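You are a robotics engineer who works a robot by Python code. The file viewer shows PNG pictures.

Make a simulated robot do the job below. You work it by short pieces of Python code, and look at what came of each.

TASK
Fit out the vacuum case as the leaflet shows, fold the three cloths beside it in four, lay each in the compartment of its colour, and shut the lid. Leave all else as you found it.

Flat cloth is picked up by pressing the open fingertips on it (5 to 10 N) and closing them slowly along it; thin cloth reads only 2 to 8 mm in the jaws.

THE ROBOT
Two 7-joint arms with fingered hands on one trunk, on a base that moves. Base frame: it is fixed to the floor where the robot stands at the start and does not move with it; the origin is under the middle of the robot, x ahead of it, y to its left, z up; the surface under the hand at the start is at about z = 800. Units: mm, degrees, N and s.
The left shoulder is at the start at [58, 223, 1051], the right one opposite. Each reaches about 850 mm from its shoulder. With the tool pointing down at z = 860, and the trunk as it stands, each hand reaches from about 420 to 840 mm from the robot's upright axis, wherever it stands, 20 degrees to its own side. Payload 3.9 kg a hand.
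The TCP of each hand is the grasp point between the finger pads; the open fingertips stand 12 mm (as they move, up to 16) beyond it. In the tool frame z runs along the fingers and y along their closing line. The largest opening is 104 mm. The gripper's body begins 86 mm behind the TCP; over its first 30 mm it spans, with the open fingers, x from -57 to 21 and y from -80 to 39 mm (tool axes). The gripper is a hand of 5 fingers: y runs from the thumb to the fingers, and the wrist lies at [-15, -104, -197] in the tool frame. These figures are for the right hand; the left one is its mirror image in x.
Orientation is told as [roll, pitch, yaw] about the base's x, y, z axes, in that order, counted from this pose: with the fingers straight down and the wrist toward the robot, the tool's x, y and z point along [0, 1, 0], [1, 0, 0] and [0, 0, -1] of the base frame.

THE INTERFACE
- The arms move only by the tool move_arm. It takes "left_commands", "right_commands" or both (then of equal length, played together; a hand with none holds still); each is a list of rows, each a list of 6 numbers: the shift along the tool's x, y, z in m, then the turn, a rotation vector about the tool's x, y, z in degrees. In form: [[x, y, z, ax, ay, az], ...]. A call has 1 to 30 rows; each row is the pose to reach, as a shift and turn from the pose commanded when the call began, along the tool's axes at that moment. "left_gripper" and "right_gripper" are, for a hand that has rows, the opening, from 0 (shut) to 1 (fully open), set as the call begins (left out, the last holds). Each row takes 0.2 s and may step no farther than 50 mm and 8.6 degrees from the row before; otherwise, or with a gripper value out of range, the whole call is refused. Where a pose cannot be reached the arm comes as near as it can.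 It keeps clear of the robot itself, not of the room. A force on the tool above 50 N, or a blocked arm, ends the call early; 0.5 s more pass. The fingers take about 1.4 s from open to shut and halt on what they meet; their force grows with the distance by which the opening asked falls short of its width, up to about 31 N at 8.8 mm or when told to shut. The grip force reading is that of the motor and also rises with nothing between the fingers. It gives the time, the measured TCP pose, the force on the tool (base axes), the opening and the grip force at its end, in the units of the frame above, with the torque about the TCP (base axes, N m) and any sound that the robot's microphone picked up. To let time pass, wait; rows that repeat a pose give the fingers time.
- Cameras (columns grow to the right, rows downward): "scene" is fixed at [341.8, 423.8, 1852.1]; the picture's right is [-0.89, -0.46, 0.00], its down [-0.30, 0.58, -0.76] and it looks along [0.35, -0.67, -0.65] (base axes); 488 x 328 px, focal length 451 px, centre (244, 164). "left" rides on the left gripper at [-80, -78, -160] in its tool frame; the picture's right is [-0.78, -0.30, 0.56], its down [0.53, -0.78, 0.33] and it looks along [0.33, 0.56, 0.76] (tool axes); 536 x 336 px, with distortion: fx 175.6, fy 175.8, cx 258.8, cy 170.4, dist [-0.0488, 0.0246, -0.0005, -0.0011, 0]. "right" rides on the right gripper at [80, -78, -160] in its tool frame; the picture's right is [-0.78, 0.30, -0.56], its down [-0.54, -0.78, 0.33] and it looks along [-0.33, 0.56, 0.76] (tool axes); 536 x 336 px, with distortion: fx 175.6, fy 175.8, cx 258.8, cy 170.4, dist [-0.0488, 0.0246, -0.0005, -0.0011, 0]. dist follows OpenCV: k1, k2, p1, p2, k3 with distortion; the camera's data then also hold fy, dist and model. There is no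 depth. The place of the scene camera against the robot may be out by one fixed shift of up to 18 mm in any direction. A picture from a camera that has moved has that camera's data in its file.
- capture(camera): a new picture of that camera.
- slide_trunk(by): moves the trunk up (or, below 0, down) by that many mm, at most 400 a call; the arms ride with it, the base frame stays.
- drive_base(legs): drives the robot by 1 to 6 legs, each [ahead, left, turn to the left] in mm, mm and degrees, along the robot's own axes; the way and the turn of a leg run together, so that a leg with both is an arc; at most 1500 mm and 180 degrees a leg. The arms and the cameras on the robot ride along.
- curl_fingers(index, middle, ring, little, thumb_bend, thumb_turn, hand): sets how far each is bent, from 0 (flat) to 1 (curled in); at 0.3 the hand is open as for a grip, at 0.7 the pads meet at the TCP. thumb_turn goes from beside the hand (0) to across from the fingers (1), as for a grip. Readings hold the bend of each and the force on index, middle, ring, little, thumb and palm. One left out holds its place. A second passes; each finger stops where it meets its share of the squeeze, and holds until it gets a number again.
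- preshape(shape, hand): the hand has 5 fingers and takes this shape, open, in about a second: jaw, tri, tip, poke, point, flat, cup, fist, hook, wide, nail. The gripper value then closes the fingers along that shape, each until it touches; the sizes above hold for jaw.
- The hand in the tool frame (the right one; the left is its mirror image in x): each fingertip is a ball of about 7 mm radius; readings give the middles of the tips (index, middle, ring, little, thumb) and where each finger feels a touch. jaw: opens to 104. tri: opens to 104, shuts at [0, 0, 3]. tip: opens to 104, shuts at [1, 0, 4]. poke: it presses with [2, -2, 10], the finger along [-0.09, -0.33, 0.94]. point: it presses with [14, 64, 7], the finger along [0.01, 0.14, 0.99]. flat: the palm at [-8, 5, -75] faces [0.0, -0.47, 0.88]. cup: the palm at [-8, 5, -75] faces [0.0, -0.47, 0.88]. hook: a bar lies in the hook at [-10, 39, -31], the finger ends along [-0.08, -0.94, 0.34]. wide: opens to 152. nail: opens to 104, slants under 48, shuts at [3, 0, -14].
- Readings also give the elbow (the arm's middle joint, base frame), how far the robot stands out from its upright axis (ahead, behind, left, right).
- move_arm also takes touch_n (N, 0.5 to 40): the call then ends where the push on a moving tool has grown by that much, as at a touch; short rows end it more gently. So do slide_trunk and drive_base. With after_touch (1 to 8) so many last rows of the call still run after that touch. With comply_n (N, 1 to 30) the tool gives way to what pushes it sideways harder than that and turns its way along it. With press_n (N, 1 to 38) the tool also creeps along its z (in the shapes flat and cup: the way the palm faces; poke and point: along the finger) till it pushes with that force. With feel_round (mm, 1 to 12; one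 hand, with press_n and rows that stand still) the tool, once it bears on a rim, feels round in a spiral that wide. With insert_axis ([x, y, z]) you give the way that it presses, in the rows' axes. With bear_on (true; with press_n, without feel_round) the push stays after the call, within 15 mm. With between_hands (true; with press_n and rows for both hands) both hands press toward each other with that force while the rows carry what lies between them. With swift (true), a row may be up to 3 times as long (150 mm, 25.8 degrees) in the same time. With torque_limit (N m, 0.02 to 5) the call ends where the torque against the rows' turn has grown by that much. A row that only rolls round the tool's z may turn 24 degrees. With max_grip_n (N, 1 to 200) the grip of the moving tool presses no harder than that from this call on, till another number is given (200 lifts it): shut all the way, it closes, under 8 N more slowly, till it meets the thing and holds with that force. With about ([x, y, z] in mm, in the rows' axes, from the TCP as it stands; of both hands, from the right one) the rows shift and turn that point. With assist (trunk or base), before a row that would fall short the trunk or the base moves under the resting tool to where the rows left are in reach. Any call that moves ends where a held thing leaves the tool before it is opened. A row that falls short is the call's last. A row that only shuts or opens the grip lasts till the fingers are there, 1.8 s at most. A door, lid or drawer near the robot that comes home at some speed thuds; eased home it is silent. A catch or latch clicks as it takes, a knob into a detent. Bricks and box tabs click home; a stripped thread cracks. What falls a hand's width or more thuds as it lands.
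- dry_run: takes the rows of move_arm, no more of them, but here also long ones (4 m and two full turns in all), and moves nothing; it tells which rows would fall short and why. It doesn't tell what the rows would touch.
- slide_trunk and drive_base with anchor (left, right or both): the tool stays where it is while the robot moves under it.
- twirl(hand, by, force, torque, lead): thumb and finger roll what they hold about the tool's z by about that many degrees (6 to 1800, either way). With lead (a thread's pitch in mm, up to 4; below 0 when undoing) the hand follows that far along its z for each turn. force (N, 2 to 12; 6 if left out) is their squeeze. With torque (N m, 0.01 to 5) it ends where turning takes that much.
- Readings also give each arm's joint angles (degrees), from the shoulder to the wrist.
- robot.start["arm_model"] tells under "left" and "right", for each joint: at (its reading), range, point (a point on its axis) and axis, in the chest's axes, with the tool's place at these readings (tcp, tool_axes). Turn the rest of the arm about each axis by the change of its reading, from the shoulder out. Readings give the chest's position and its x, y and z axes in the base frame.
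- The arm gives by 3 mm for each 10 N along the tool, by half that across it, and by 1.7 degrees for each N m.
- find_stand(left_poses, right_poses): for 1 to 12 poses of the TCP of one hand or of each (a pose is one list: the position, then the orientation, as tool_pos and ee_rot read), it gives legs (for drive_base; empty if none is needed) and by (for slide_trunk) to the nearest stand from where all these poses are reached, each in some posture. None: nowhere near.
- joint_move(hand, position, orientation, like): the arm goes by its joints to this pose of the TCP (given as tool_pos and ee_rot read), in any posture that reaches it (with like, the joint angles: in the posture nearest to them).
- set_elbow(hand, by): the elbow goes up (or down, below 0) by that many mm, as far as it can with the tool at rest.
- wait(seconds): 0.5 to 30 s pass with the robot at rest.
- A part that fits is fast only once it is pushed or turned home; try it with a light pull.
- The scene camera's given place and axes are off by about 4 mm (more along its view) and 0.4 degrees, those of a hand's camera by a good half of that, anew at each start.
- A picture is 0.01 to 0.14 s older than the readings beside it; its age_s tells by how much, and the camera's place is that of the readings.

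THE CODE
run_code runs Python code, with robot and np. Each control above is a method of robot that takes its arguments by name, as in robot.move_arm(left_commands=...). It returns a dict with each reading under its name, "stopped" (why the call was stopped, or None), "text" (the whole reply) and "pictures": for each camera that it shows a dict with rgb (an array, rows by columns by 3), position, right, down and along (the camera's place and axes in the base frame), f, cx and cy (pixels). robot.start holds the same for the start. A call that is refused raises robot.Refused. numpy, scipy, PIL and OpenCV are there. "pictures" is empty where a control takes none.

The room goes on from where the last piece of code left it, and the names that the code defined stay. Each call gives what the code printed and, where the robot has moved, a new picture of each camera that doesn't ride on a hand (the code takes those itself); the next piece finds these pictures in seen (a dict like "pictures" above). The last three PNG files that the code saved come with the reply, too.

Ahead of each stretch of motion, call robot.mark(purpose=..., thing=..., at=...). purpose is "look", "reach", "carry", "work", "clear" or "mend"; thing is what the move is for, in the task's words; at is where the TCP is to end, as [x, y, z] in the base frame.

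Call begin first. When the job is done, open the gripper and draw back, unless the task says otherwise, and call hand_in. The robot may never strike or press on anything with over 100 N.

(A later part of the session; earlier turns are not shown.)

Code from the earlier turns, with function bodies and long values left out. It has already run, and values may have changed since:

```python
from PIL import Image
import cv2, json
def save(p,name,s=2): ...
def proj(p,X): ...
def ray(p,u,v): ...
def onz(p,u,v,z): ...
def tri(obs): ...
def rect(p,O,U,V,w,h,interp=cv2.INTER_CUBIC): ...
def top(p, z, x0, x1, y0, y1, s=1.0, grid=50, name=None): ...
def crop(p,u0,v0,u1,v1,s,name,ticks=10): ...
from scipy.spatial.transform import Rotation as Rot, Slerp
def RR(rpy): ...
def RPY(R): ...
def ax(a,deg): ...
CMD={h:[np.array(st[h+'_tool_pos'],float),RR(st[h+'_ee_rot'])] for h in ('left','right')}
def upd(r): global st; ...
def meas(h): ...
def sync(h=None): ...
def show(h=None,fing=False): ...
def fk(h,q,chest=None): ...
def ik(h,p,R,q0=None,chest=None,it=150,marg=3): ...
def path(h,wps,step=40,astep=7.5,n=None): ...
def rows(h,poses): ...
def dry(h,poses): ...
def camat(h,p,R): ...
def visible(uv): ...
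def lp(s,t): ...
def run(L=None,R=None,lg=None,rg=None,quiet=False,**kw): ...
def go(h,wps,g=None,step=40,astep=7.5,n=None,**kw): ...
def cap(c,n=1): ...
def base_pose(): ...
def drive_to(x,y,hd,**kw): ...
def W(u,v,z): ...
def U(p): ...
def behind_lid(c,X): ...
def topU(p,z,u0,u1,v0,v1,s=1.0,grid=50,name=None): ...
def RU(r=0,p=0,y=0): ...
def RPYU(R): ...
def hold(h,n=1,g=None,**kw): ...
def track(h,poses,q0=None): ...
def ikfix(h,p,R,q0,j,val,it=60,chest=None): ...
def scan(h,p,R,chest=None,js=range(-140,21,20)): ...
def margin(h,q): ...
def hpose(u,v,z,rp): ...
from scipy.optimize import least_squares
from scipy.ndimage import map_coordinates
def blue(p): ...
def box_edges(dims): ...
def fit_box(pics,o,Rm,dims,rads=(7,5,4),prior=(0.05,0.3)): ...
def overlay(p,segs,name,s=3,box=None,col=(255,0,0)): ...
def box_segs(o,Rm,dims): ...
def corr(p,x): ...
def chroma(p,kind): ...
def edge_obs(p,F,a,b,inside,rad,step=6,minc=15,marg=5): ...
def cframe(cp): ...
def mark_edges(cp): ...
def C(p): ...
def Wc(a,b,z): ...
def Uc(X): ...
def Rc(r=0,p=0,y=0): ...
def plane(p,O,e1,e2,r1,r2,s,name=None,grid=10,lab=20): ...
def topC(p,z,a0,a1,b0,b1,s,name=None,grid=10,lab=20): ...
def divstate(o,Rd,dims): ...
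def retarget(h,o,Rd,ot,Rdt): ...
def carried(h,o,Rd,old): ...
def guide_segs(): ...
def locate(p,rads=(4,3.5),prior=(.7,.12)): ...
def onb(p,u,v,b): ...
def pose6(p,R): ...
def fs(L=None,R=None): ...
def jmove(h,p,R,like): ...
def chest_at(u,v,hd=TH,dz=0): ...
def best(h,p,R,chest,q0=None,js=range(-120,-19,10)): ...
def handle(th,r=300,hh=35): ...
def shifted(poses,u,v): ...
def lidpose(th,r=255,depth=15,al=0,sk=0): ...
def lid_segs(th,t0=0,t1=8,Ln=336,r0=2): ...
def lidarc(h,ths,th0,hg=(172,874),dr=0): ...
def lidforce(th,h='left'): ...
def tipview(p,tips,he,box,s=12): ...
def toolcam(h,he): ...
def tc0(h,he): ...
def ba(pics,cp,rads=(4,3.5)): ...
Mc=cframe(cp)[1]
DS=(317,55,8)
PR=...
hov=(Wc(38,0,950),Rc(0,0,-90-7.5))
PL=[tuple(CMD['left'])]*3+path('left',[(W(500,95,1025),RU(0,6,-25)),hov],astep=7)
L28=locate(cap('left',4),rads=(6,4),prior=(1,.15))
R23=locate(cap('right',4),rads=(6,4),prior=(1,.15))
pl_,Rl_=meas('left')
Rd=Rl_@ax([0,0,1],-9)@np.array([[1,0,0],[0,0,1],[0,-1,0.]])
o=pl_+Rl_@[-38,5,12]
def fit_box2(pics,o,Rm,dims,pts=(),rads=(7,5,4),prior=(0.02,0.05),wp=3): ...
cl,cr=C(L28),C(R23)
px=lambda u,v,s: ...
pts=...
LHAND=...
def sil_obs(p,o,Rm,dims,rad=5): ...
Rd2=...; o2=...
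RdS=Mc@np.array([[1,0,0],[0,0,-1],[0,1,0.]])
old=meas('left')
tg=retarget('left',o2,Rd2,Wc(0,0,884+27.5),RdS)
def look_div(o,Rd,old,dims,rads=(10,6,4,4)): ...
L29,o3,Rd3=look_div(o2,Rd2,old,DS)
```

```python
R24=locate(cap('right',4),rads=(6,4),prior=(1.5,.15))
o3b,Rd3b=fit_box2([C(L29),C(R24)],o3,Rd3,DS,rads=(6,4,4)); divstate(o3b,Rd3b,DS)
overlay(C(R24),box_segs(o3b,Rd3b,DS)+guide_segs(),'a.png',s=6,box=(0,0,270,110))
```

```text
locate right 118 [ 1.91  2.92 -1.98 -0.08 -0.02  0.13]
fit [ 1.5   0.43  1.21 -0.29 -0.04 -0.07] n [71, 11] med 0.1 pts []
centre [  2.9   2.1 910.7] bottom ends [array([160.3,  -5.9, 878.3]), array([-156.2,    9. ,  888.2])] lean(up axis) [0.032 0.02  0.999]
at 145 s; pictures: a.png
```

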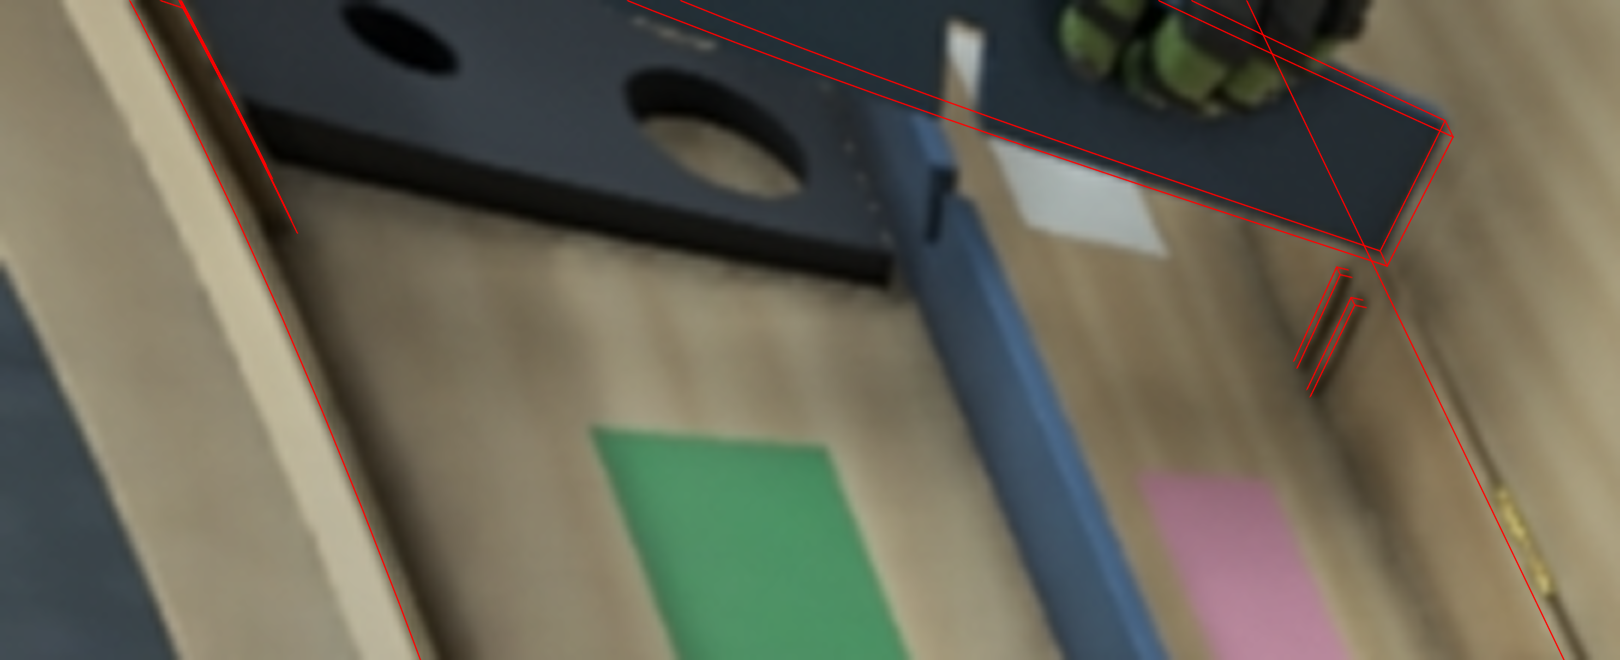

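```python
old=meas('left')
tg=retarget('left',o3b,Rd3b,Wc(0.3,0,877+27.5),RdS)
go('left',[tg],step=3,astep=1)
L30,o4,Rd4=look_div(o3b,Rd3b,old,DS)
R25=locate(cap('right',4),rads=(6,4),prior=(1.5,.15))
o4b,Rd4b=fit_box2([C(L30),C(R25)],o4,Rd4,DS,rads=(5,4)); divstate(o4b,Rd4b,DS)
```

```text
left [527.1, 22.6, 919.6] [-5.7, -3.0, -106.3] F [0.9, -0.6, 0.4] T [-0.01, -0.08, 0.02] open 0.0 grip 30.9 q [94.6, 8.9, -58.4, 38.8, 102.2, -95.3, -64.3]
  t 146.7 stopped None base [-80.3, 68.8, -7.8] chest [-64.5, 65.1, 1062.6]
  >> left joints allow a turn about the tool's z of: [10.0, -190.0] | stops so far: 1
locate left 61 [-0.85  0.18 -0.21  0.12 -0.04 -0.09]
fit [-3.74  1.31  1.09  0.24  0.31  0.49] n [70] med 0.09 pts []
centre [ -2.2   0.3 904.6] bottom ends [array([156.5,   0.6, 878.4]), array([-160.5,   -0.1,  875.8])] lean(up axis) [-0.008 -0.001  1.   ]
locate right 116 [ 1.84  2.83 -2.05 -0.09 -0.01  0.14]
fit [-1.87 -0.41 -1.22  0.41  0.17  0.29] n [71, 14] med 0.11 pts []
centre [ -4.   -0.4 903.4] bottom ends [array([154.9,   0.6, 878. ]), array([-162.1,   -1. ,  873.8])] lean(up axis) [-0.013 -0.008  1.   ]
at 147 s; pictures: scene
```

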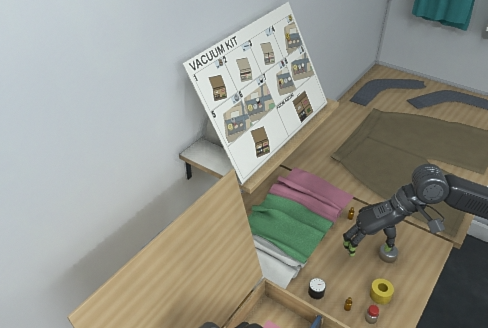

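```python
sg=box_segs(o4,Rd4,DS)
a=np.hstack([overlay(C(L30),s_,None,s=8,box=(385,55,465,150)) for s_ in(sg+guide_segs(),[])])
b=np.hstack([overlay(C(L30),s_,None,s=8,box=(170,240,250,290)) for s_ in(sg+guide_segs(),[])])
Image.fromarray(np.vstack([a,b])).save('a.png')
overlay(C(R25),sg+guide_segs(),'b.png',s=10,box=(130,0,260,80))
```

```text
at 147 s; pictures: a.png, b.png
```

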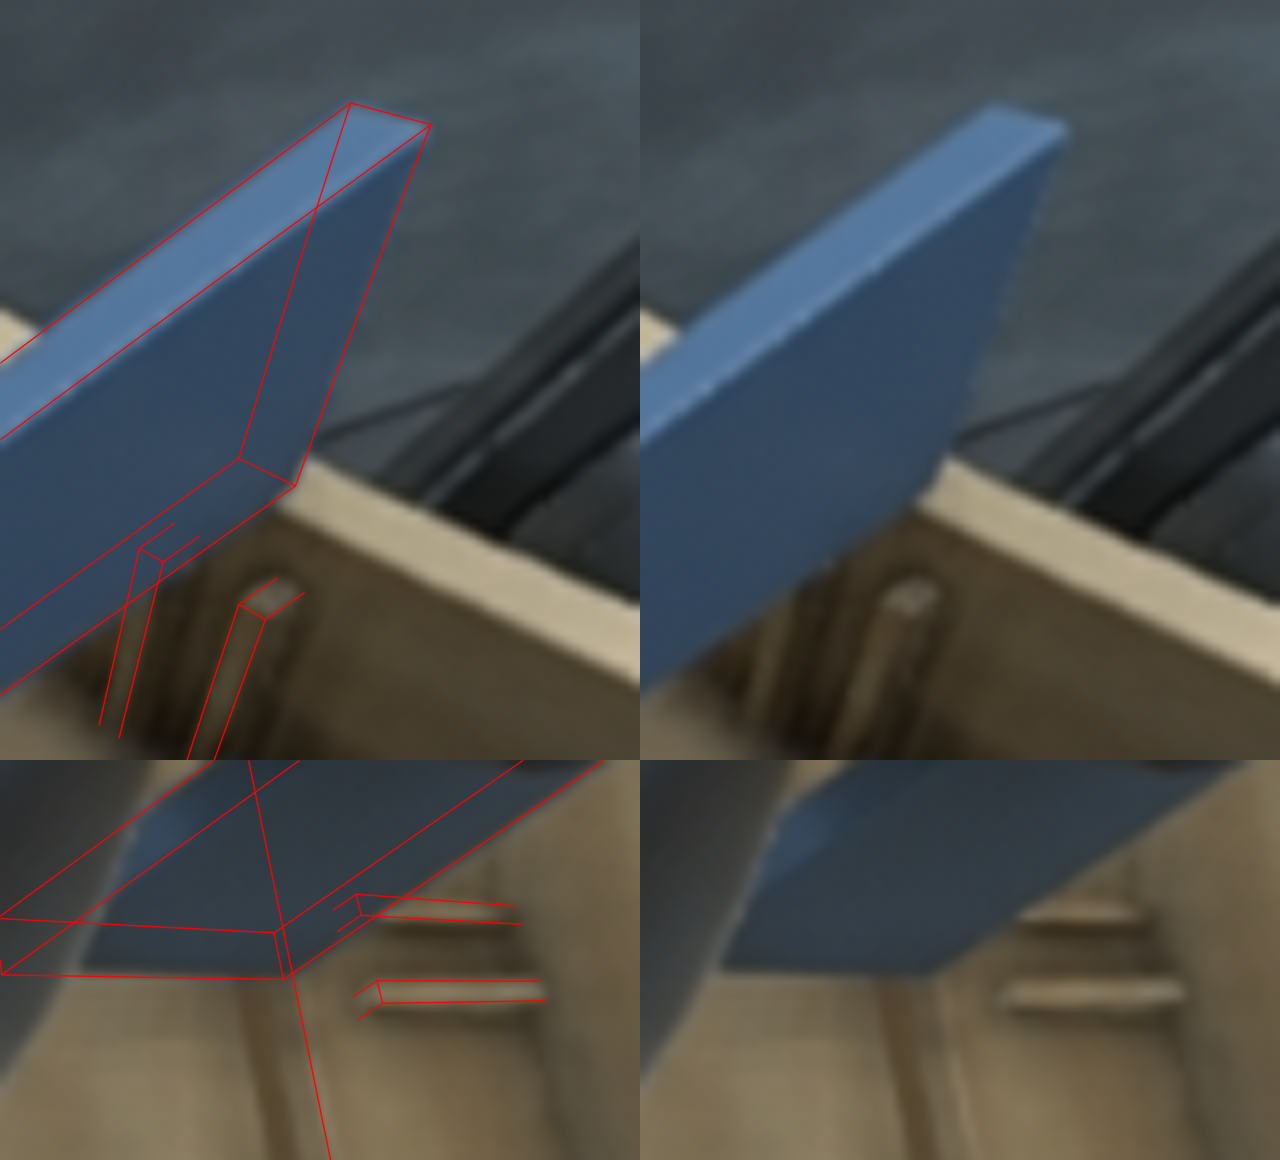

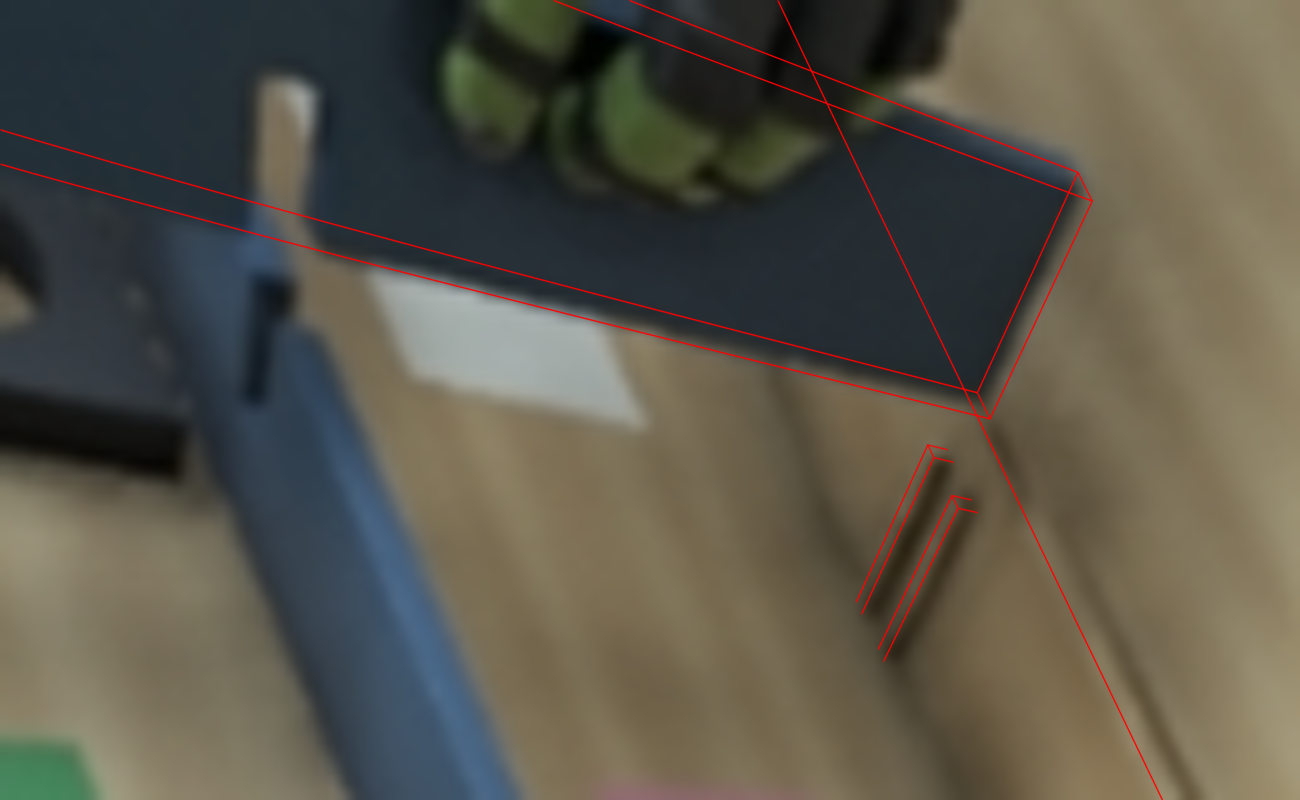

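```python
DS=(316,55,8)
old=meas('left')
p0,R0l=CMD['left']; dR=ax(Mc[:,1],0.45); cen=Wc(0,0,904)
p1=cen+dR@(p0-cen)+Mc@[2.4,-0.2,0]
robot.mark(purpose='carry',thing='short divider',at=list(p1+[0,0,-69]))
go('left',[(p1,dR@R0l),(p1+[0,0,-27],dR@R0l)],step=3,touch_n=3.5)
L31,o5,Rd5=look_div(o4,Rd4,old,DS)
sg=box_segs(o5,Rd5,DS)
overlay(C(L31),guide_segs(),'a.png',s=4,box=(150,30,480,300))
```

```text
left [528.3, 23.7, 903.6] [-6.2, -2.9, -106.2] F [-0.9, 0.6, -0.5] T [0.03, 0.1, -0.03] open 0.0 grip 30.8 q [94.3, 8.4, -61.2, 36.8, 104.2, -94.0, -66.2]
  t 148.9 stopped stopped in row 9 (left hand): the force on the tool changed by as much as was asked; the commanded pose now lies on the row's line, as far along as the tool got base [-80.3, 68.8, -7.8] chest [-64.6, 65.2, 1062.4]
  >> left joints allow a turn about the tool's z of: [10.0, -180.0] | stops so far: 1 | stopped in row 9 (left hand): the force on the tool changed by as much as was asked; the commanded pose now lies on the row's line, as far along as the tool got
locate left 59 [-2.15 -0.06 -0.41  0.13 -0.1  -0.04]
fit [-0.03 -1.61  2.6  -0.79 -0.15 -4.11] n [65] med 0.06 pts []
centre [ -1.1  -0.1 891.5] bottom ends [array([154.5,  -0.3, 852.7]), array([-160.7,   -0.5,  875.4])] lean(up axis) [0.072 0.01  0.997]
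at 149 s; pictures: scene, a.png
```

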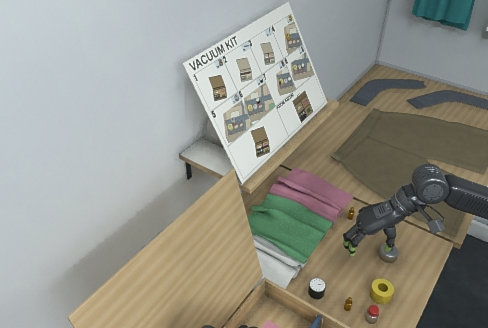

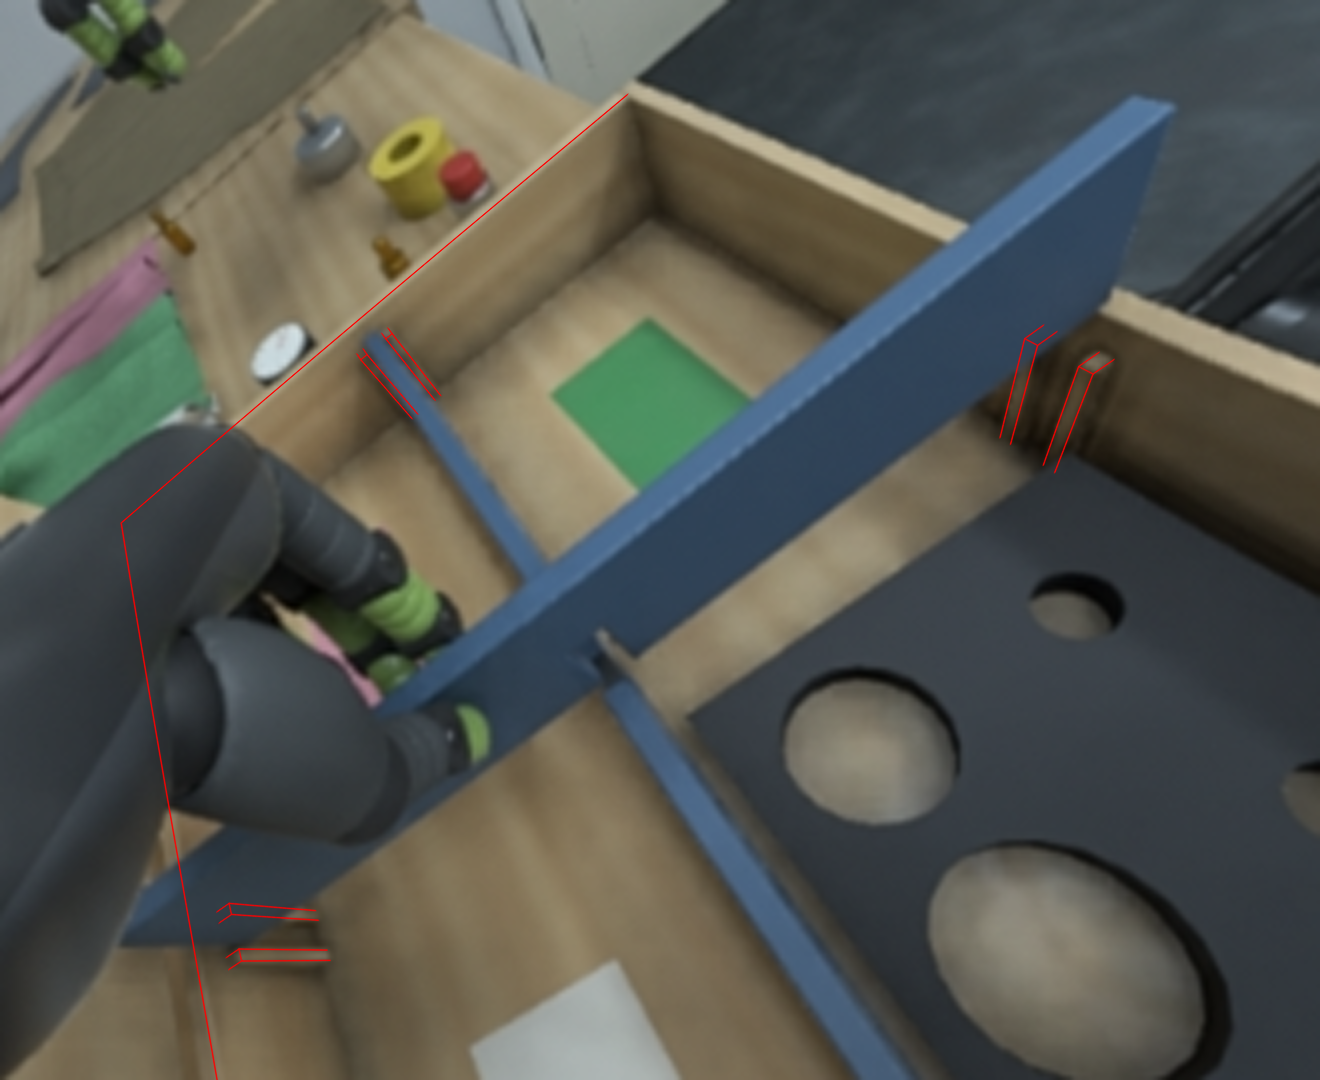

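```python
old=meas('left')
robot.mark(purpose='mend',thing='short divider',at=list(CMD['left'][0]+Mc@[3.2,0,3]))
go('left',[(CMD['left'][0]+Mc@[3.2,0.2,3],None)],n=3)
L32,o6,Rd6=look_div(o5,Rd5,old,DS,rads=(16,12,8,5,4))
overlay(C(L32),guide_segs(),'a.png',s=4,box=(150,30,480,300))
```

```text
left [529.5, 23.3, 907.7] [-6.1, -2.9, -106.5] F [-4.5, 0.4, 0.4] T [0.0, 0.13, -0.05] open 0.0 grip 30.9 q [95.0, 7.6, -61.1, 34.6, 104.2, -94.6, -67.3]
  t 149.8 stopped None base [-80.4, 68.8, -7.8] chest [-64.6, 64.5, 1062.4]
  >> left joints allow a turn about the tool's z of: [0.0, -180.0] | stops so far: 1
locate left 60 [-2.4   0.18 -0.93  0.13 -0.11 -0.05]
fit [-1.17 -0.08 -1.25  0.08  0.12 -1.69] n [71] med 0.09 pts []
centre [ -1.   -0.4 894.3] bottom ends [array([153.5,  -1. , 851.2]), array([-160.9,   -0.2,  882.6])] lean(up axis) [0.099 0.008 0.995]
at 150 s; pictures: scene, a.png
```

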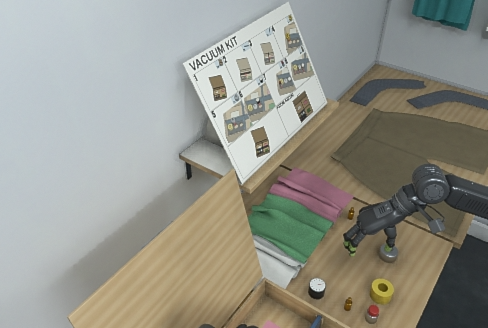

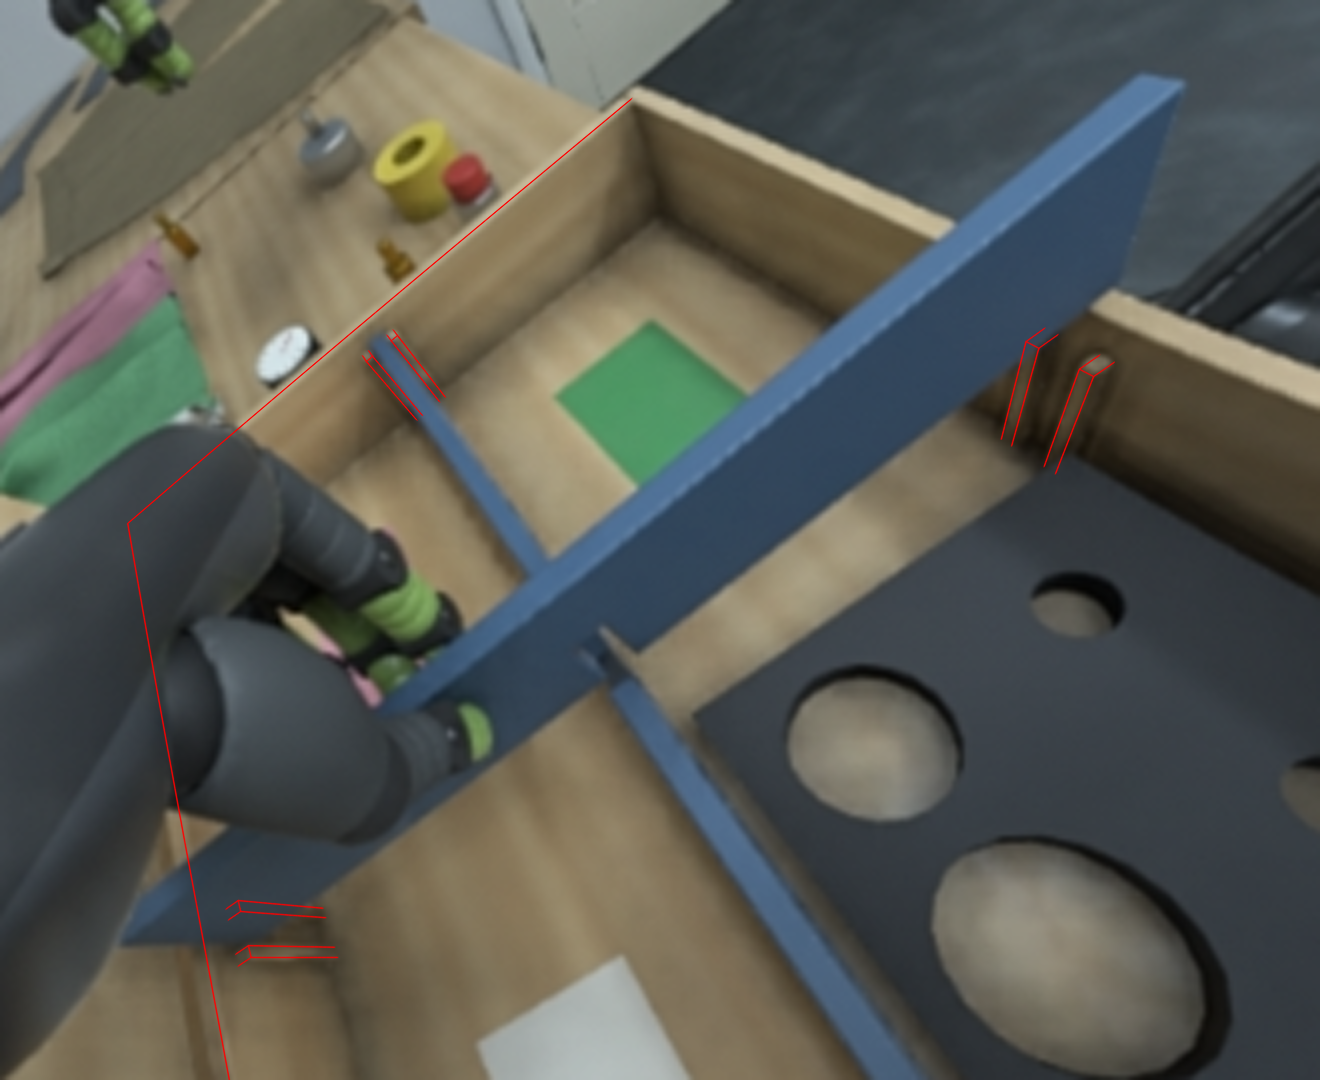

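```python
old=meas('left')
p0,R0l=CMD['left']; piv=Wc(-160,0,880); dR=ax(Mc[:,1],-2.5)
p1=piv+dR@(p0-piv)+Mc@[-1.0,0.5,0]
robot.mark(purpose='mend',thing='short divider',at=list(p1))
go('left',[(p0+Mc@[-1.5,0,1],None),(p1,dR@R0l)],step=3,astep=1)
L33,o7,Rd7=look_div(o6,Rd6,old,DS,rads=(20,14,10,6,4))
R26=locate(cap('right',4),rads=(6,4),prior=(1.5,.15))
sg=box_segs(o7,Rd7,DS)
a=np.hstack([overlay(C(L33),s_,None,s=8,box=(385,45,465,140)) for s_ in(sg+guide_segs(),[])])
b=np.hstack([overlay(C(L33),s_,None,s=8,box=(170,240,250,290)) for s_ in(sg+guide_segs(),[])])
Image.fromarray(np.vstack([a,b])).save('a.png')
overlay(C(R26),sg+guide_segs(),'b.png',s=10,box=(130,0,260,80))
```

```text
left [529.3, 24.2, 916.0] [-3.5, -2.5, -106.5] F [-0.6, 0.4, -0.2] T [0.01, -0.04, 0.01] open 0.0 grip 30.7 q [94.6, 10.2, -60.7, 41.3, 103.4, -92.7, -64.7]
  t 150.9 stopped None base [-80.2, 68.8, -7.8] chest [-63.5, 65.4, 1063.2]
  >> left joints allow a turn about the tool's z of: [10.0, -190.0] | stops so far: 1
locate left 67 [-1.68 -0.27 -0.82  0.21 -0.1  -0.04]
fit [ 2.84  0.73  2.35 -0.15  0.77  2.51] n [67] med 0.08 pts []
centre [  2.1   1.5 903.2] bottom ends [array([159.8,   3.4, 874.2]), array([-156.2,   -0.9,  877.3])] lean(up axis) [0.01 0.01 1.  ]
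locate right 113 [ 1.84  2.96 -1.95 -0.07 -0.01  0.13]
at 151 s; pictures: scene, a.png, b.png
```

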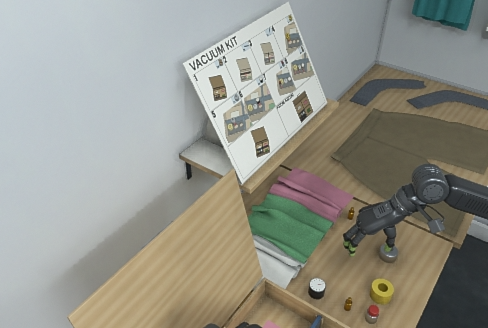

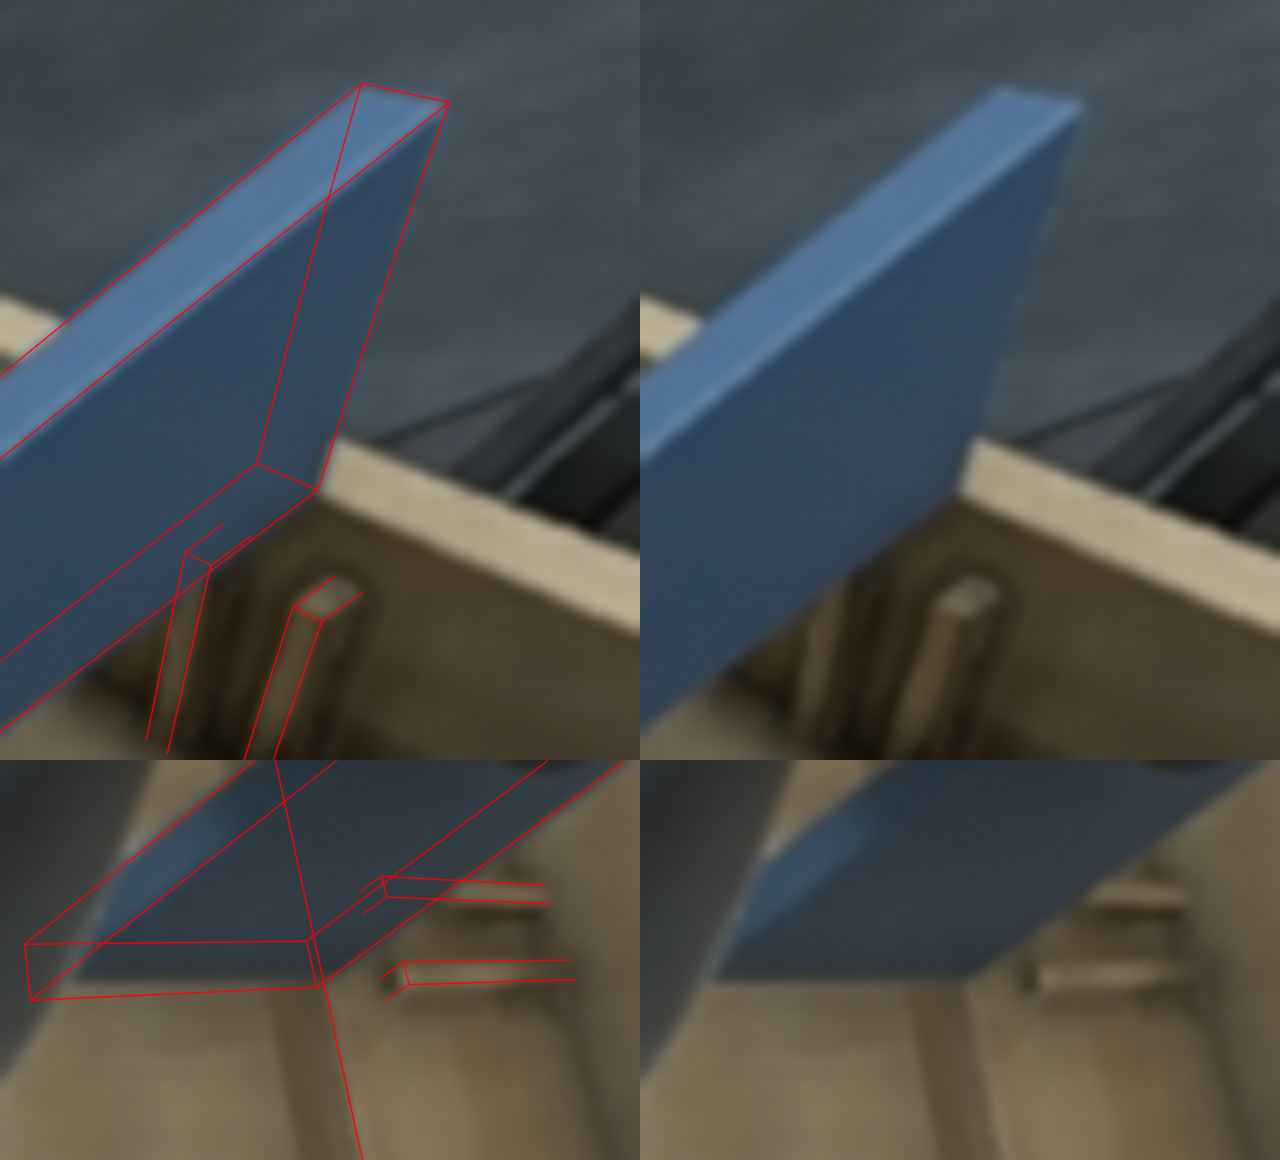

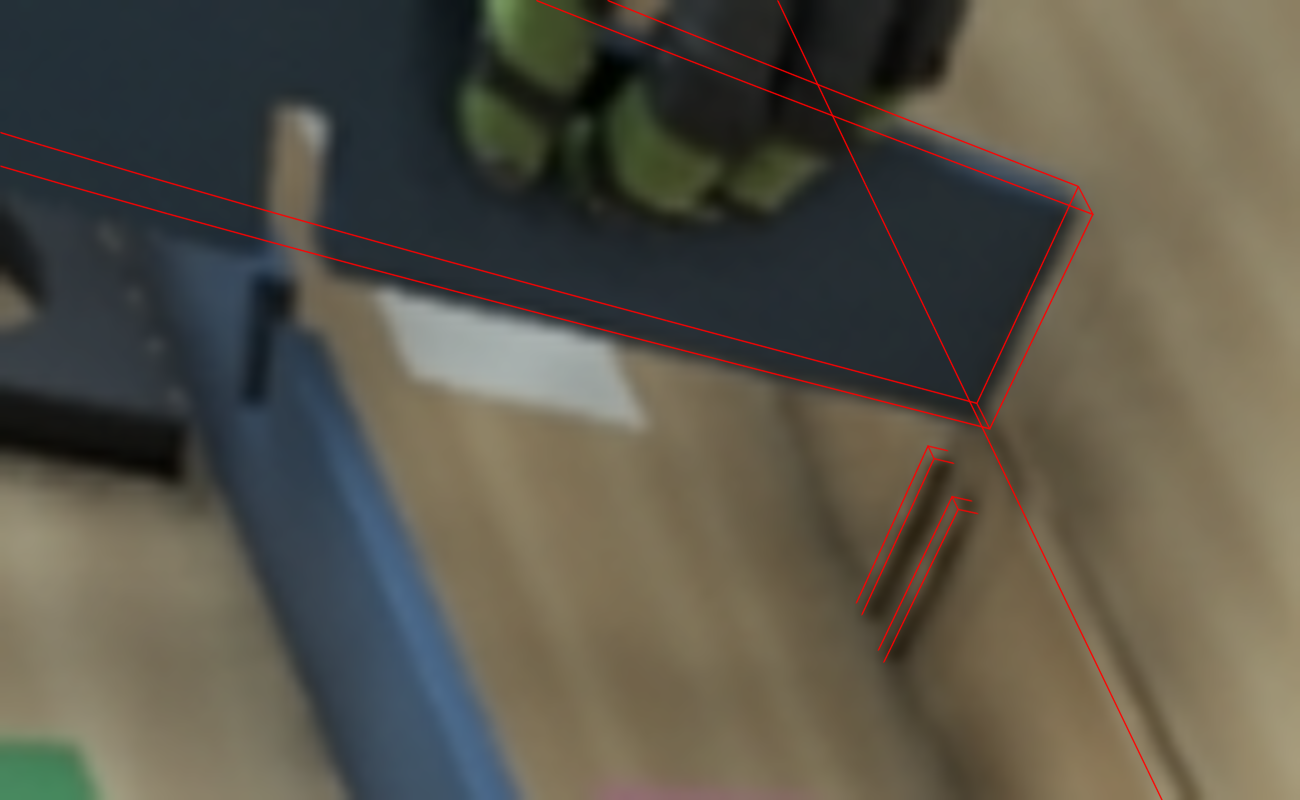

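```python
DS=(315,55,8)
old=meas('left')
p0,R0l=CMD['left']; dR=ax([0,0,1],-0.45); cen=Wc(0,0,904)
p1=cen+dR@(p0-cen)+Mc@[-0.5,-0.2,-2]
robot.mark(purpose='carry',thing='short divider',at=list(p1+[0,0,-66]))
go('left',[(p1,dR@R0l),(p1+[0,0,-11],dR@R0l)],step=3,touch_n=2.5)
def look_short(o,Rd,old,rads=(10,6,4,4)):
    p=locate(cap('left',4),prior=(1,.15))
    o,Rd=fit_box2([C(p)],*carried('left',o,Rd,old),DS,rads=rads); divstate(o,Rd,DS)
    sg=box_segs(o,Rd,DS); c=C(p)
    u,v=proj(c,o+Rd@[-157,-5,0]).astype(int); b1=(u-45,max(v-45,0),u+35,max(v-45,0)+100)
    u,v=proj(c,o+Rd@[157,-27,0]).astype(int); b2=(u-35,v-28,u+45,v+22)
    Image.fromarray(np.vstack([np.hstack([overlay(c,s_,None,s=8,box=b) for s_ in(sg+guide_segs(),[])]) for b in(b1,b2)])).save('a.png')
    return p,o,Rd
# accept the darker rear half of the divider too
import inspect
_sil=sil_obs
def sil_obs(p,o,Rm,dims,rad=5):
    out=_sil(p,o,Rm,dims,rad); got={tuple(x[1]) for x in out}
    rgb=p['rgb'].astype(float); c=Rm.T@(p['position']-o); Hh,Ww=rgb.shape[:2]
    for a,b,n1,n2 in box_edges(dims):
        if ((c-a)@n1>0)==((c-a)@n2>0): continue
        Ln=np.linalg.norm(b-a); t=(b-a)/Ln
        for s in np.arange(3,Ln-2.9,3.0 if Ln<100 else 5.0):
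            X=a+t*s; uv=proj(p,o+Rm@X)
            if tuple(X) in got or X[0]<80 or np.isnan(uv).any() or not(rad<uv[0]<Ww-1-rad and rad<uv[1]<Hh-1-rad): continue
            if p['cam']=='left' and cv2.pointPolygonTest(LHAND,(float(uv[0]),float(uv[1])),True)>-1: continue
            d=proj(p,o+Rm@(X+t))-uv; d/=np.linalg.norm(d); n=np.array([-d[1],d[0]])
            if (proj(p,o+Rm@(X+(n1+n2)*.5))-uv)@n<0: n=-n
            ss=np.arange(-rad,rad+.01,.25); q=uv+ss[:,None]*n
            col=np.stack([map_coordinates(rgb[...,k],[q[:,1],q[:,0]],order=1) for k in range(3)],-1); w=col[:,0]-col[:,2]
            if w[0]>-8 or w[-1]<15: continue
            k=np.argmax(w>0); k0=max(0,k-7); k1=min(len(ss)-1,k+8); w=(col[:,0]-col[k0,0])/(col[k1,0]-col[k0,0]+1e-6)
            kk=k0+np.argmax(w[k0:k1+1]>.5); f=(.5-w[kk-1])/(w[kk]-w[kk-1]+1e-9)
            out.append((p,X,uv+n*(ss[kk-1]+.25*f),n))
    return out
L34,o8,Rd8=look_short(o7,Rd7,old)
```

```text
left [529.2, 22.2, 906.7] [-3.7, -2.5, -106.5] F [-1.0, 0.1, 0.4] T [0.02, 0.07, -0.02] open 0.0 grip 31.0 q [93.6, 10.2, -60.6, 41.3, 102.9, -92.3, -65.2]
  t 152.6 stopped stopped in row 5 (left hand): the force on the tool changed by as much as was asked; the commanded pose now lies on the row's line, as far along as the tool got base [-80.3, 68.8, -7.8] chest [-63.8, 65.4, 1063.2]
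  >> left joints allow a turn about the tool's z of: [10.0, -190.0] | stops so far: 1 | stopped in row 5 (left hand): the force on the tool changed by as much as was asked; the commanded pose now lies on the row's line, as far along as the tool got
locate left 67 [-0.8   0.02 -0.03  0.11 -0.07 -0.09]
fit [-4.43  1.5   0.54  0.58  0.38 -1.65] n [98] med 0.11 pts []
centre [ -2.4   0.4 894.6] bottom ends [array([153.8,   3.5, 860.5]), array([-160.9,   -2.7,  873.8])] lean(up axis) [0.042 0.    0.999]
at 153 s; pictures: scene, a.png
```

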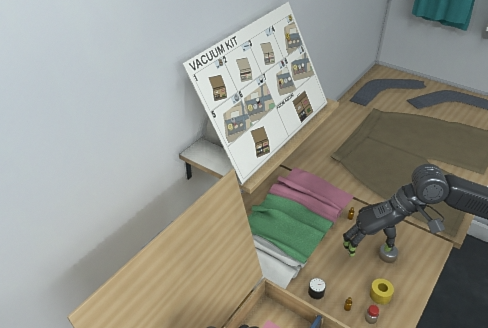

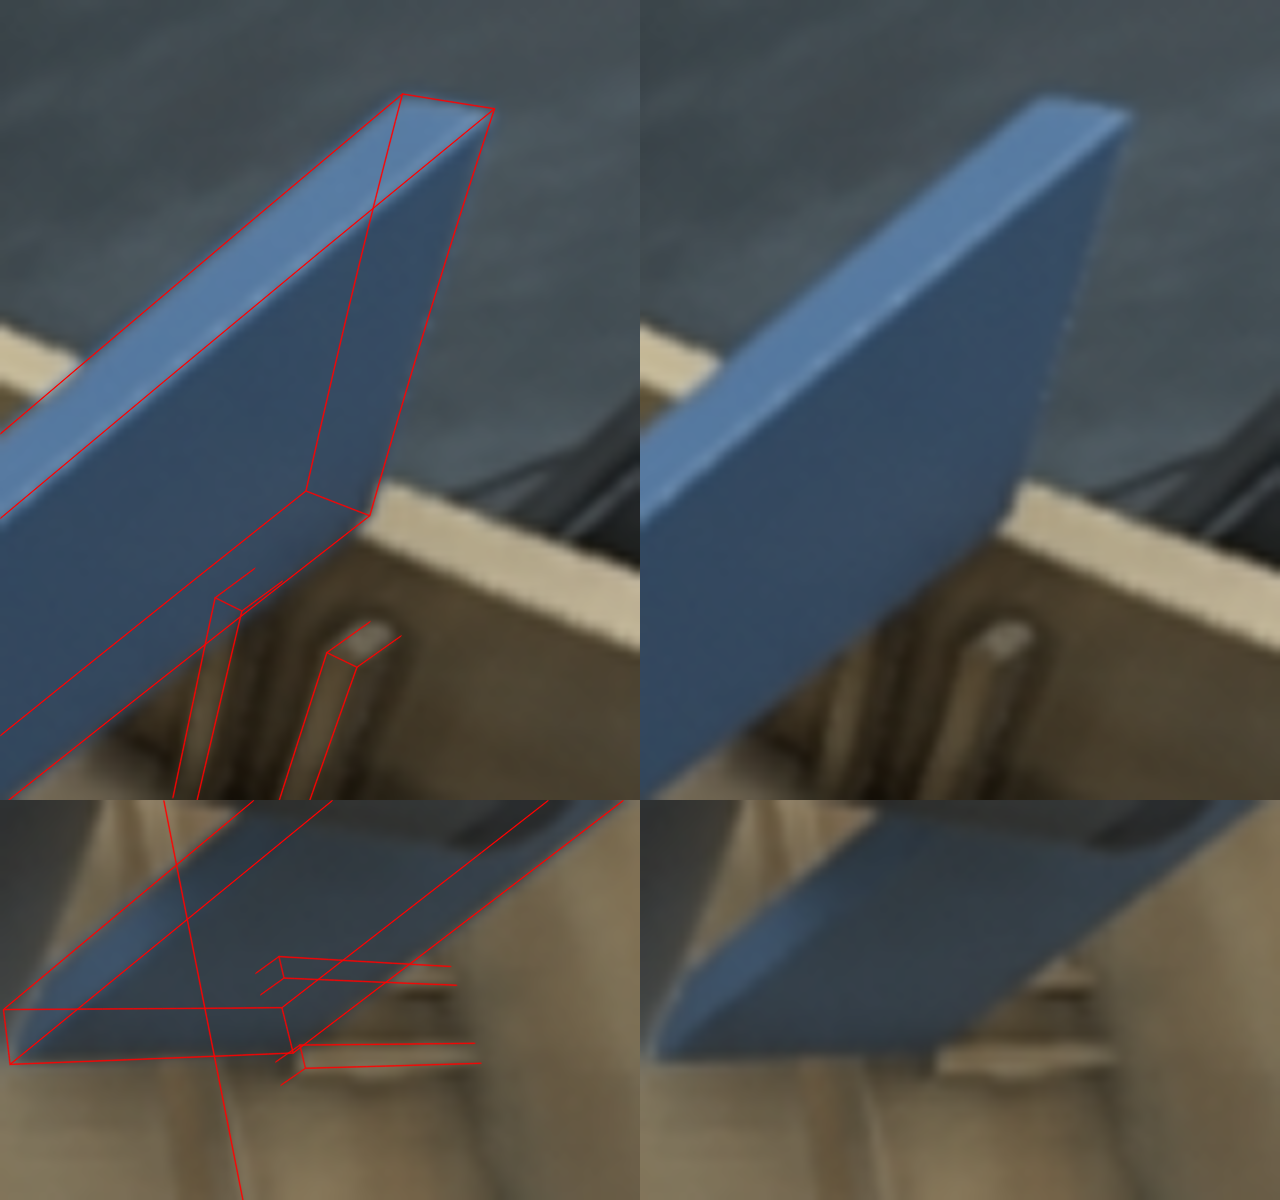

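```python
old=meas('left')
p0,R0l=CMD['left']; dR=ax([0,0,1],-1.1); cen=Wc(-3,0,895)
p1=cen+dR@(p0-cen)+Mc@[3.3,-0.2,9]
robot.mark(purpose='mend',thing='short divider',at=list(p1))
go('left',[(p0+[0,0,6],None),(p1,dR@R0l)],step=3,astep=.6)
L35,o9,Rd9=look_short(o8,Rd8,old,rads=(14,10,6,4,4))
```

```text
left [532.2, 21.7, 915.6] [-3.5, -2.8, -107.7] F [0.2, 0.0, -0.2] T [-0.01, 0.0, 0.01] open 0.0 grip 31.3 q [95.1, 8.5, -60.2, 37.6, 103.1, -93.9, -67.6]
  t 153.6 stopped None base [-80.3, 68.8, -7.8] chest [-63.4, 65.2, 1063.2]
  >> left joints allow a turn about the tool's z of: [10.0, -190.0] | stops so far: 1
locate left 67 [-0.88  0.24  0.09  0.14 -0.03 -0.01]
fit [ 0.96 -1.32 -2.51 -0.06  0.05  2.35] n [100] med 0.1 pts []
centre [  1.8  -0.1 900.9] bottom ends [array([159.4,  -0.3, 873.6]), array([-155.6,   -0.2,  873.2])] lean(up axis) [-0.001  0.006  1.   ]
at 154 s; pictures: scene, a.png
```

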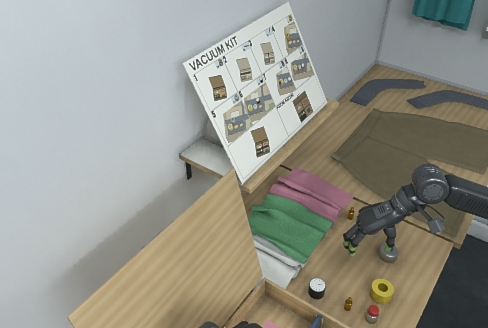

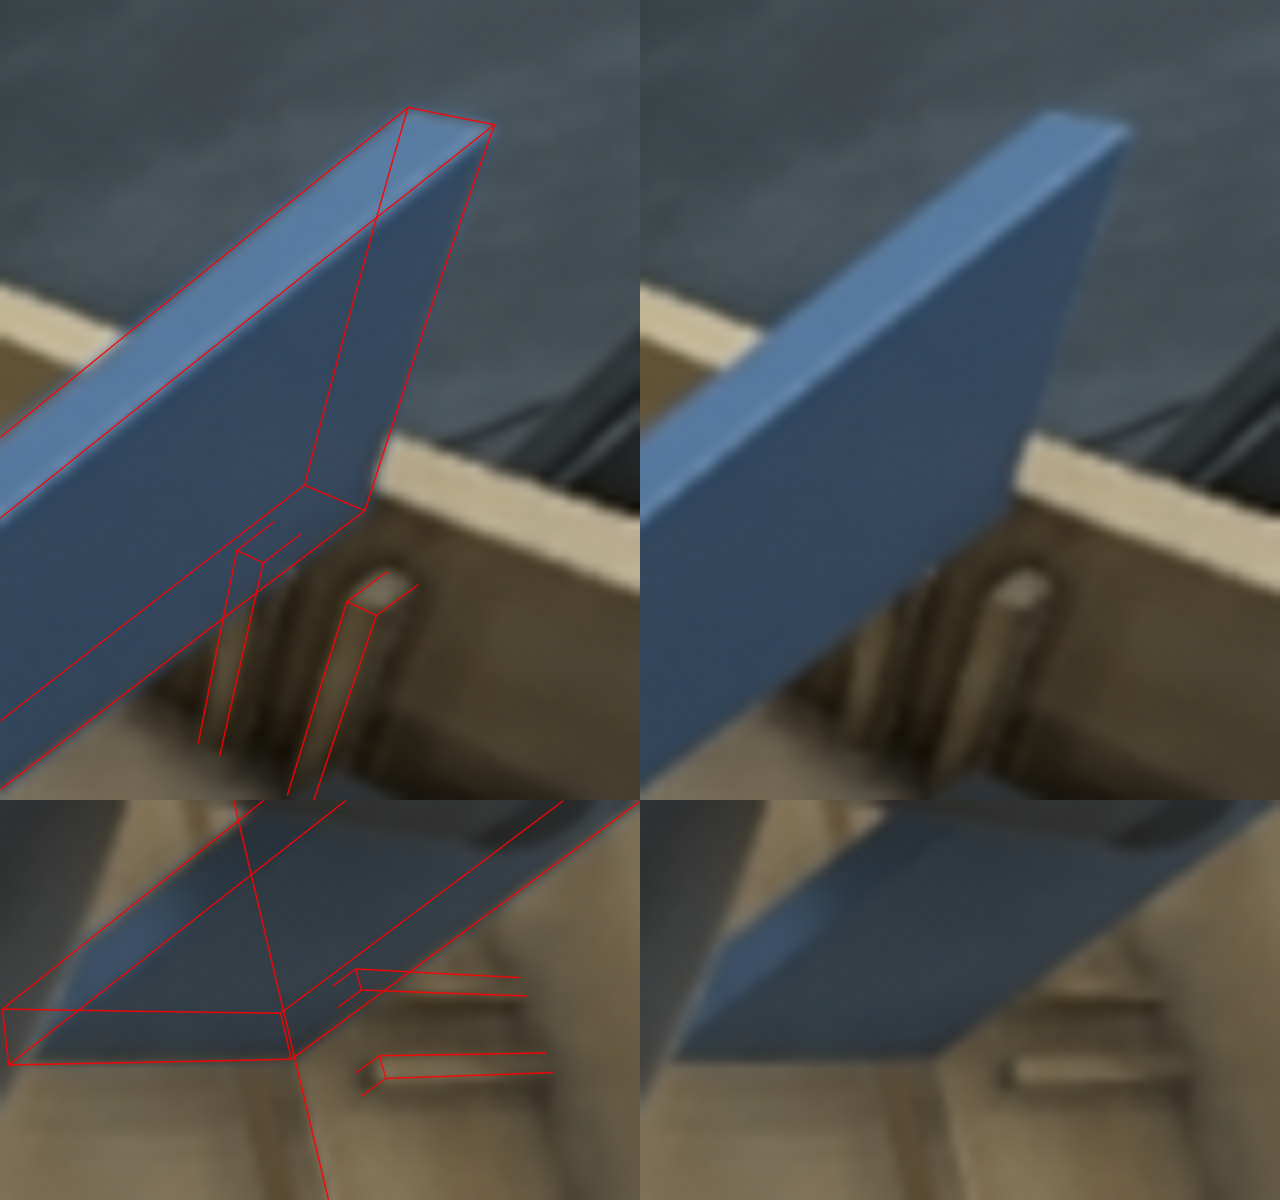

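```python
old=meas('left')
p0,R0l=CMD['left']
robot.mark(purpose='carry',thing='short divider',at=list(p0+[0,0,-65]))
go('left',[(p0+Mc@[-0.8,0,-3],None),(p0+Mc@[-0.8,0,-24],None)],step=3,touch_n=3.5)
L36,o10,Rd10=look_short(o9,Rd9,old,rads=(14,10,6,4,4))
```

```text
left [531.4, 21.7, 908.9] [-3.2, -2.7, -107.7] F [-0.3, 0.5, 1.4] T [0.04, -0.08, -0.01] open 0.0 grip 30.6 q [94.1, 9.1, -60.0, 39.0, 102.6, -93.3, -67.3]
  t 155.3 stopped stopped in row 6 (left hand): the force on the tool changed by as much as was asked; the commanded pose now lies on the row's line, as far along as the tool got base [-80.3, 68.8, -7.8] chest [-63.7, 65.4, 1063.2]
  >> left joints allow a turn about the tool's z of: [10.0, -190.0] | stops so far: 1 | stopped in row 6 (left hand): the force on the tool changed by as much as was asked; the commanded pose now lies on the row's line, as far along as the tool got
locate left 69 [-2.21  0.01 -0.52  0.17 -0.14 -0.09]
fit [-0.09  0.02 -1.3  -0.09 -0.15  2.24] n [95] med 0.11 pts []
centre [  1.   -0.2 892.7] bottom ends [array([159.6,  -0.8, 872.4]), array([-155.1,    0. ,  858. ])] lean(up axis) [-0.046  0.007  0.999]
at 155 s; pictures: scene, a.png
```

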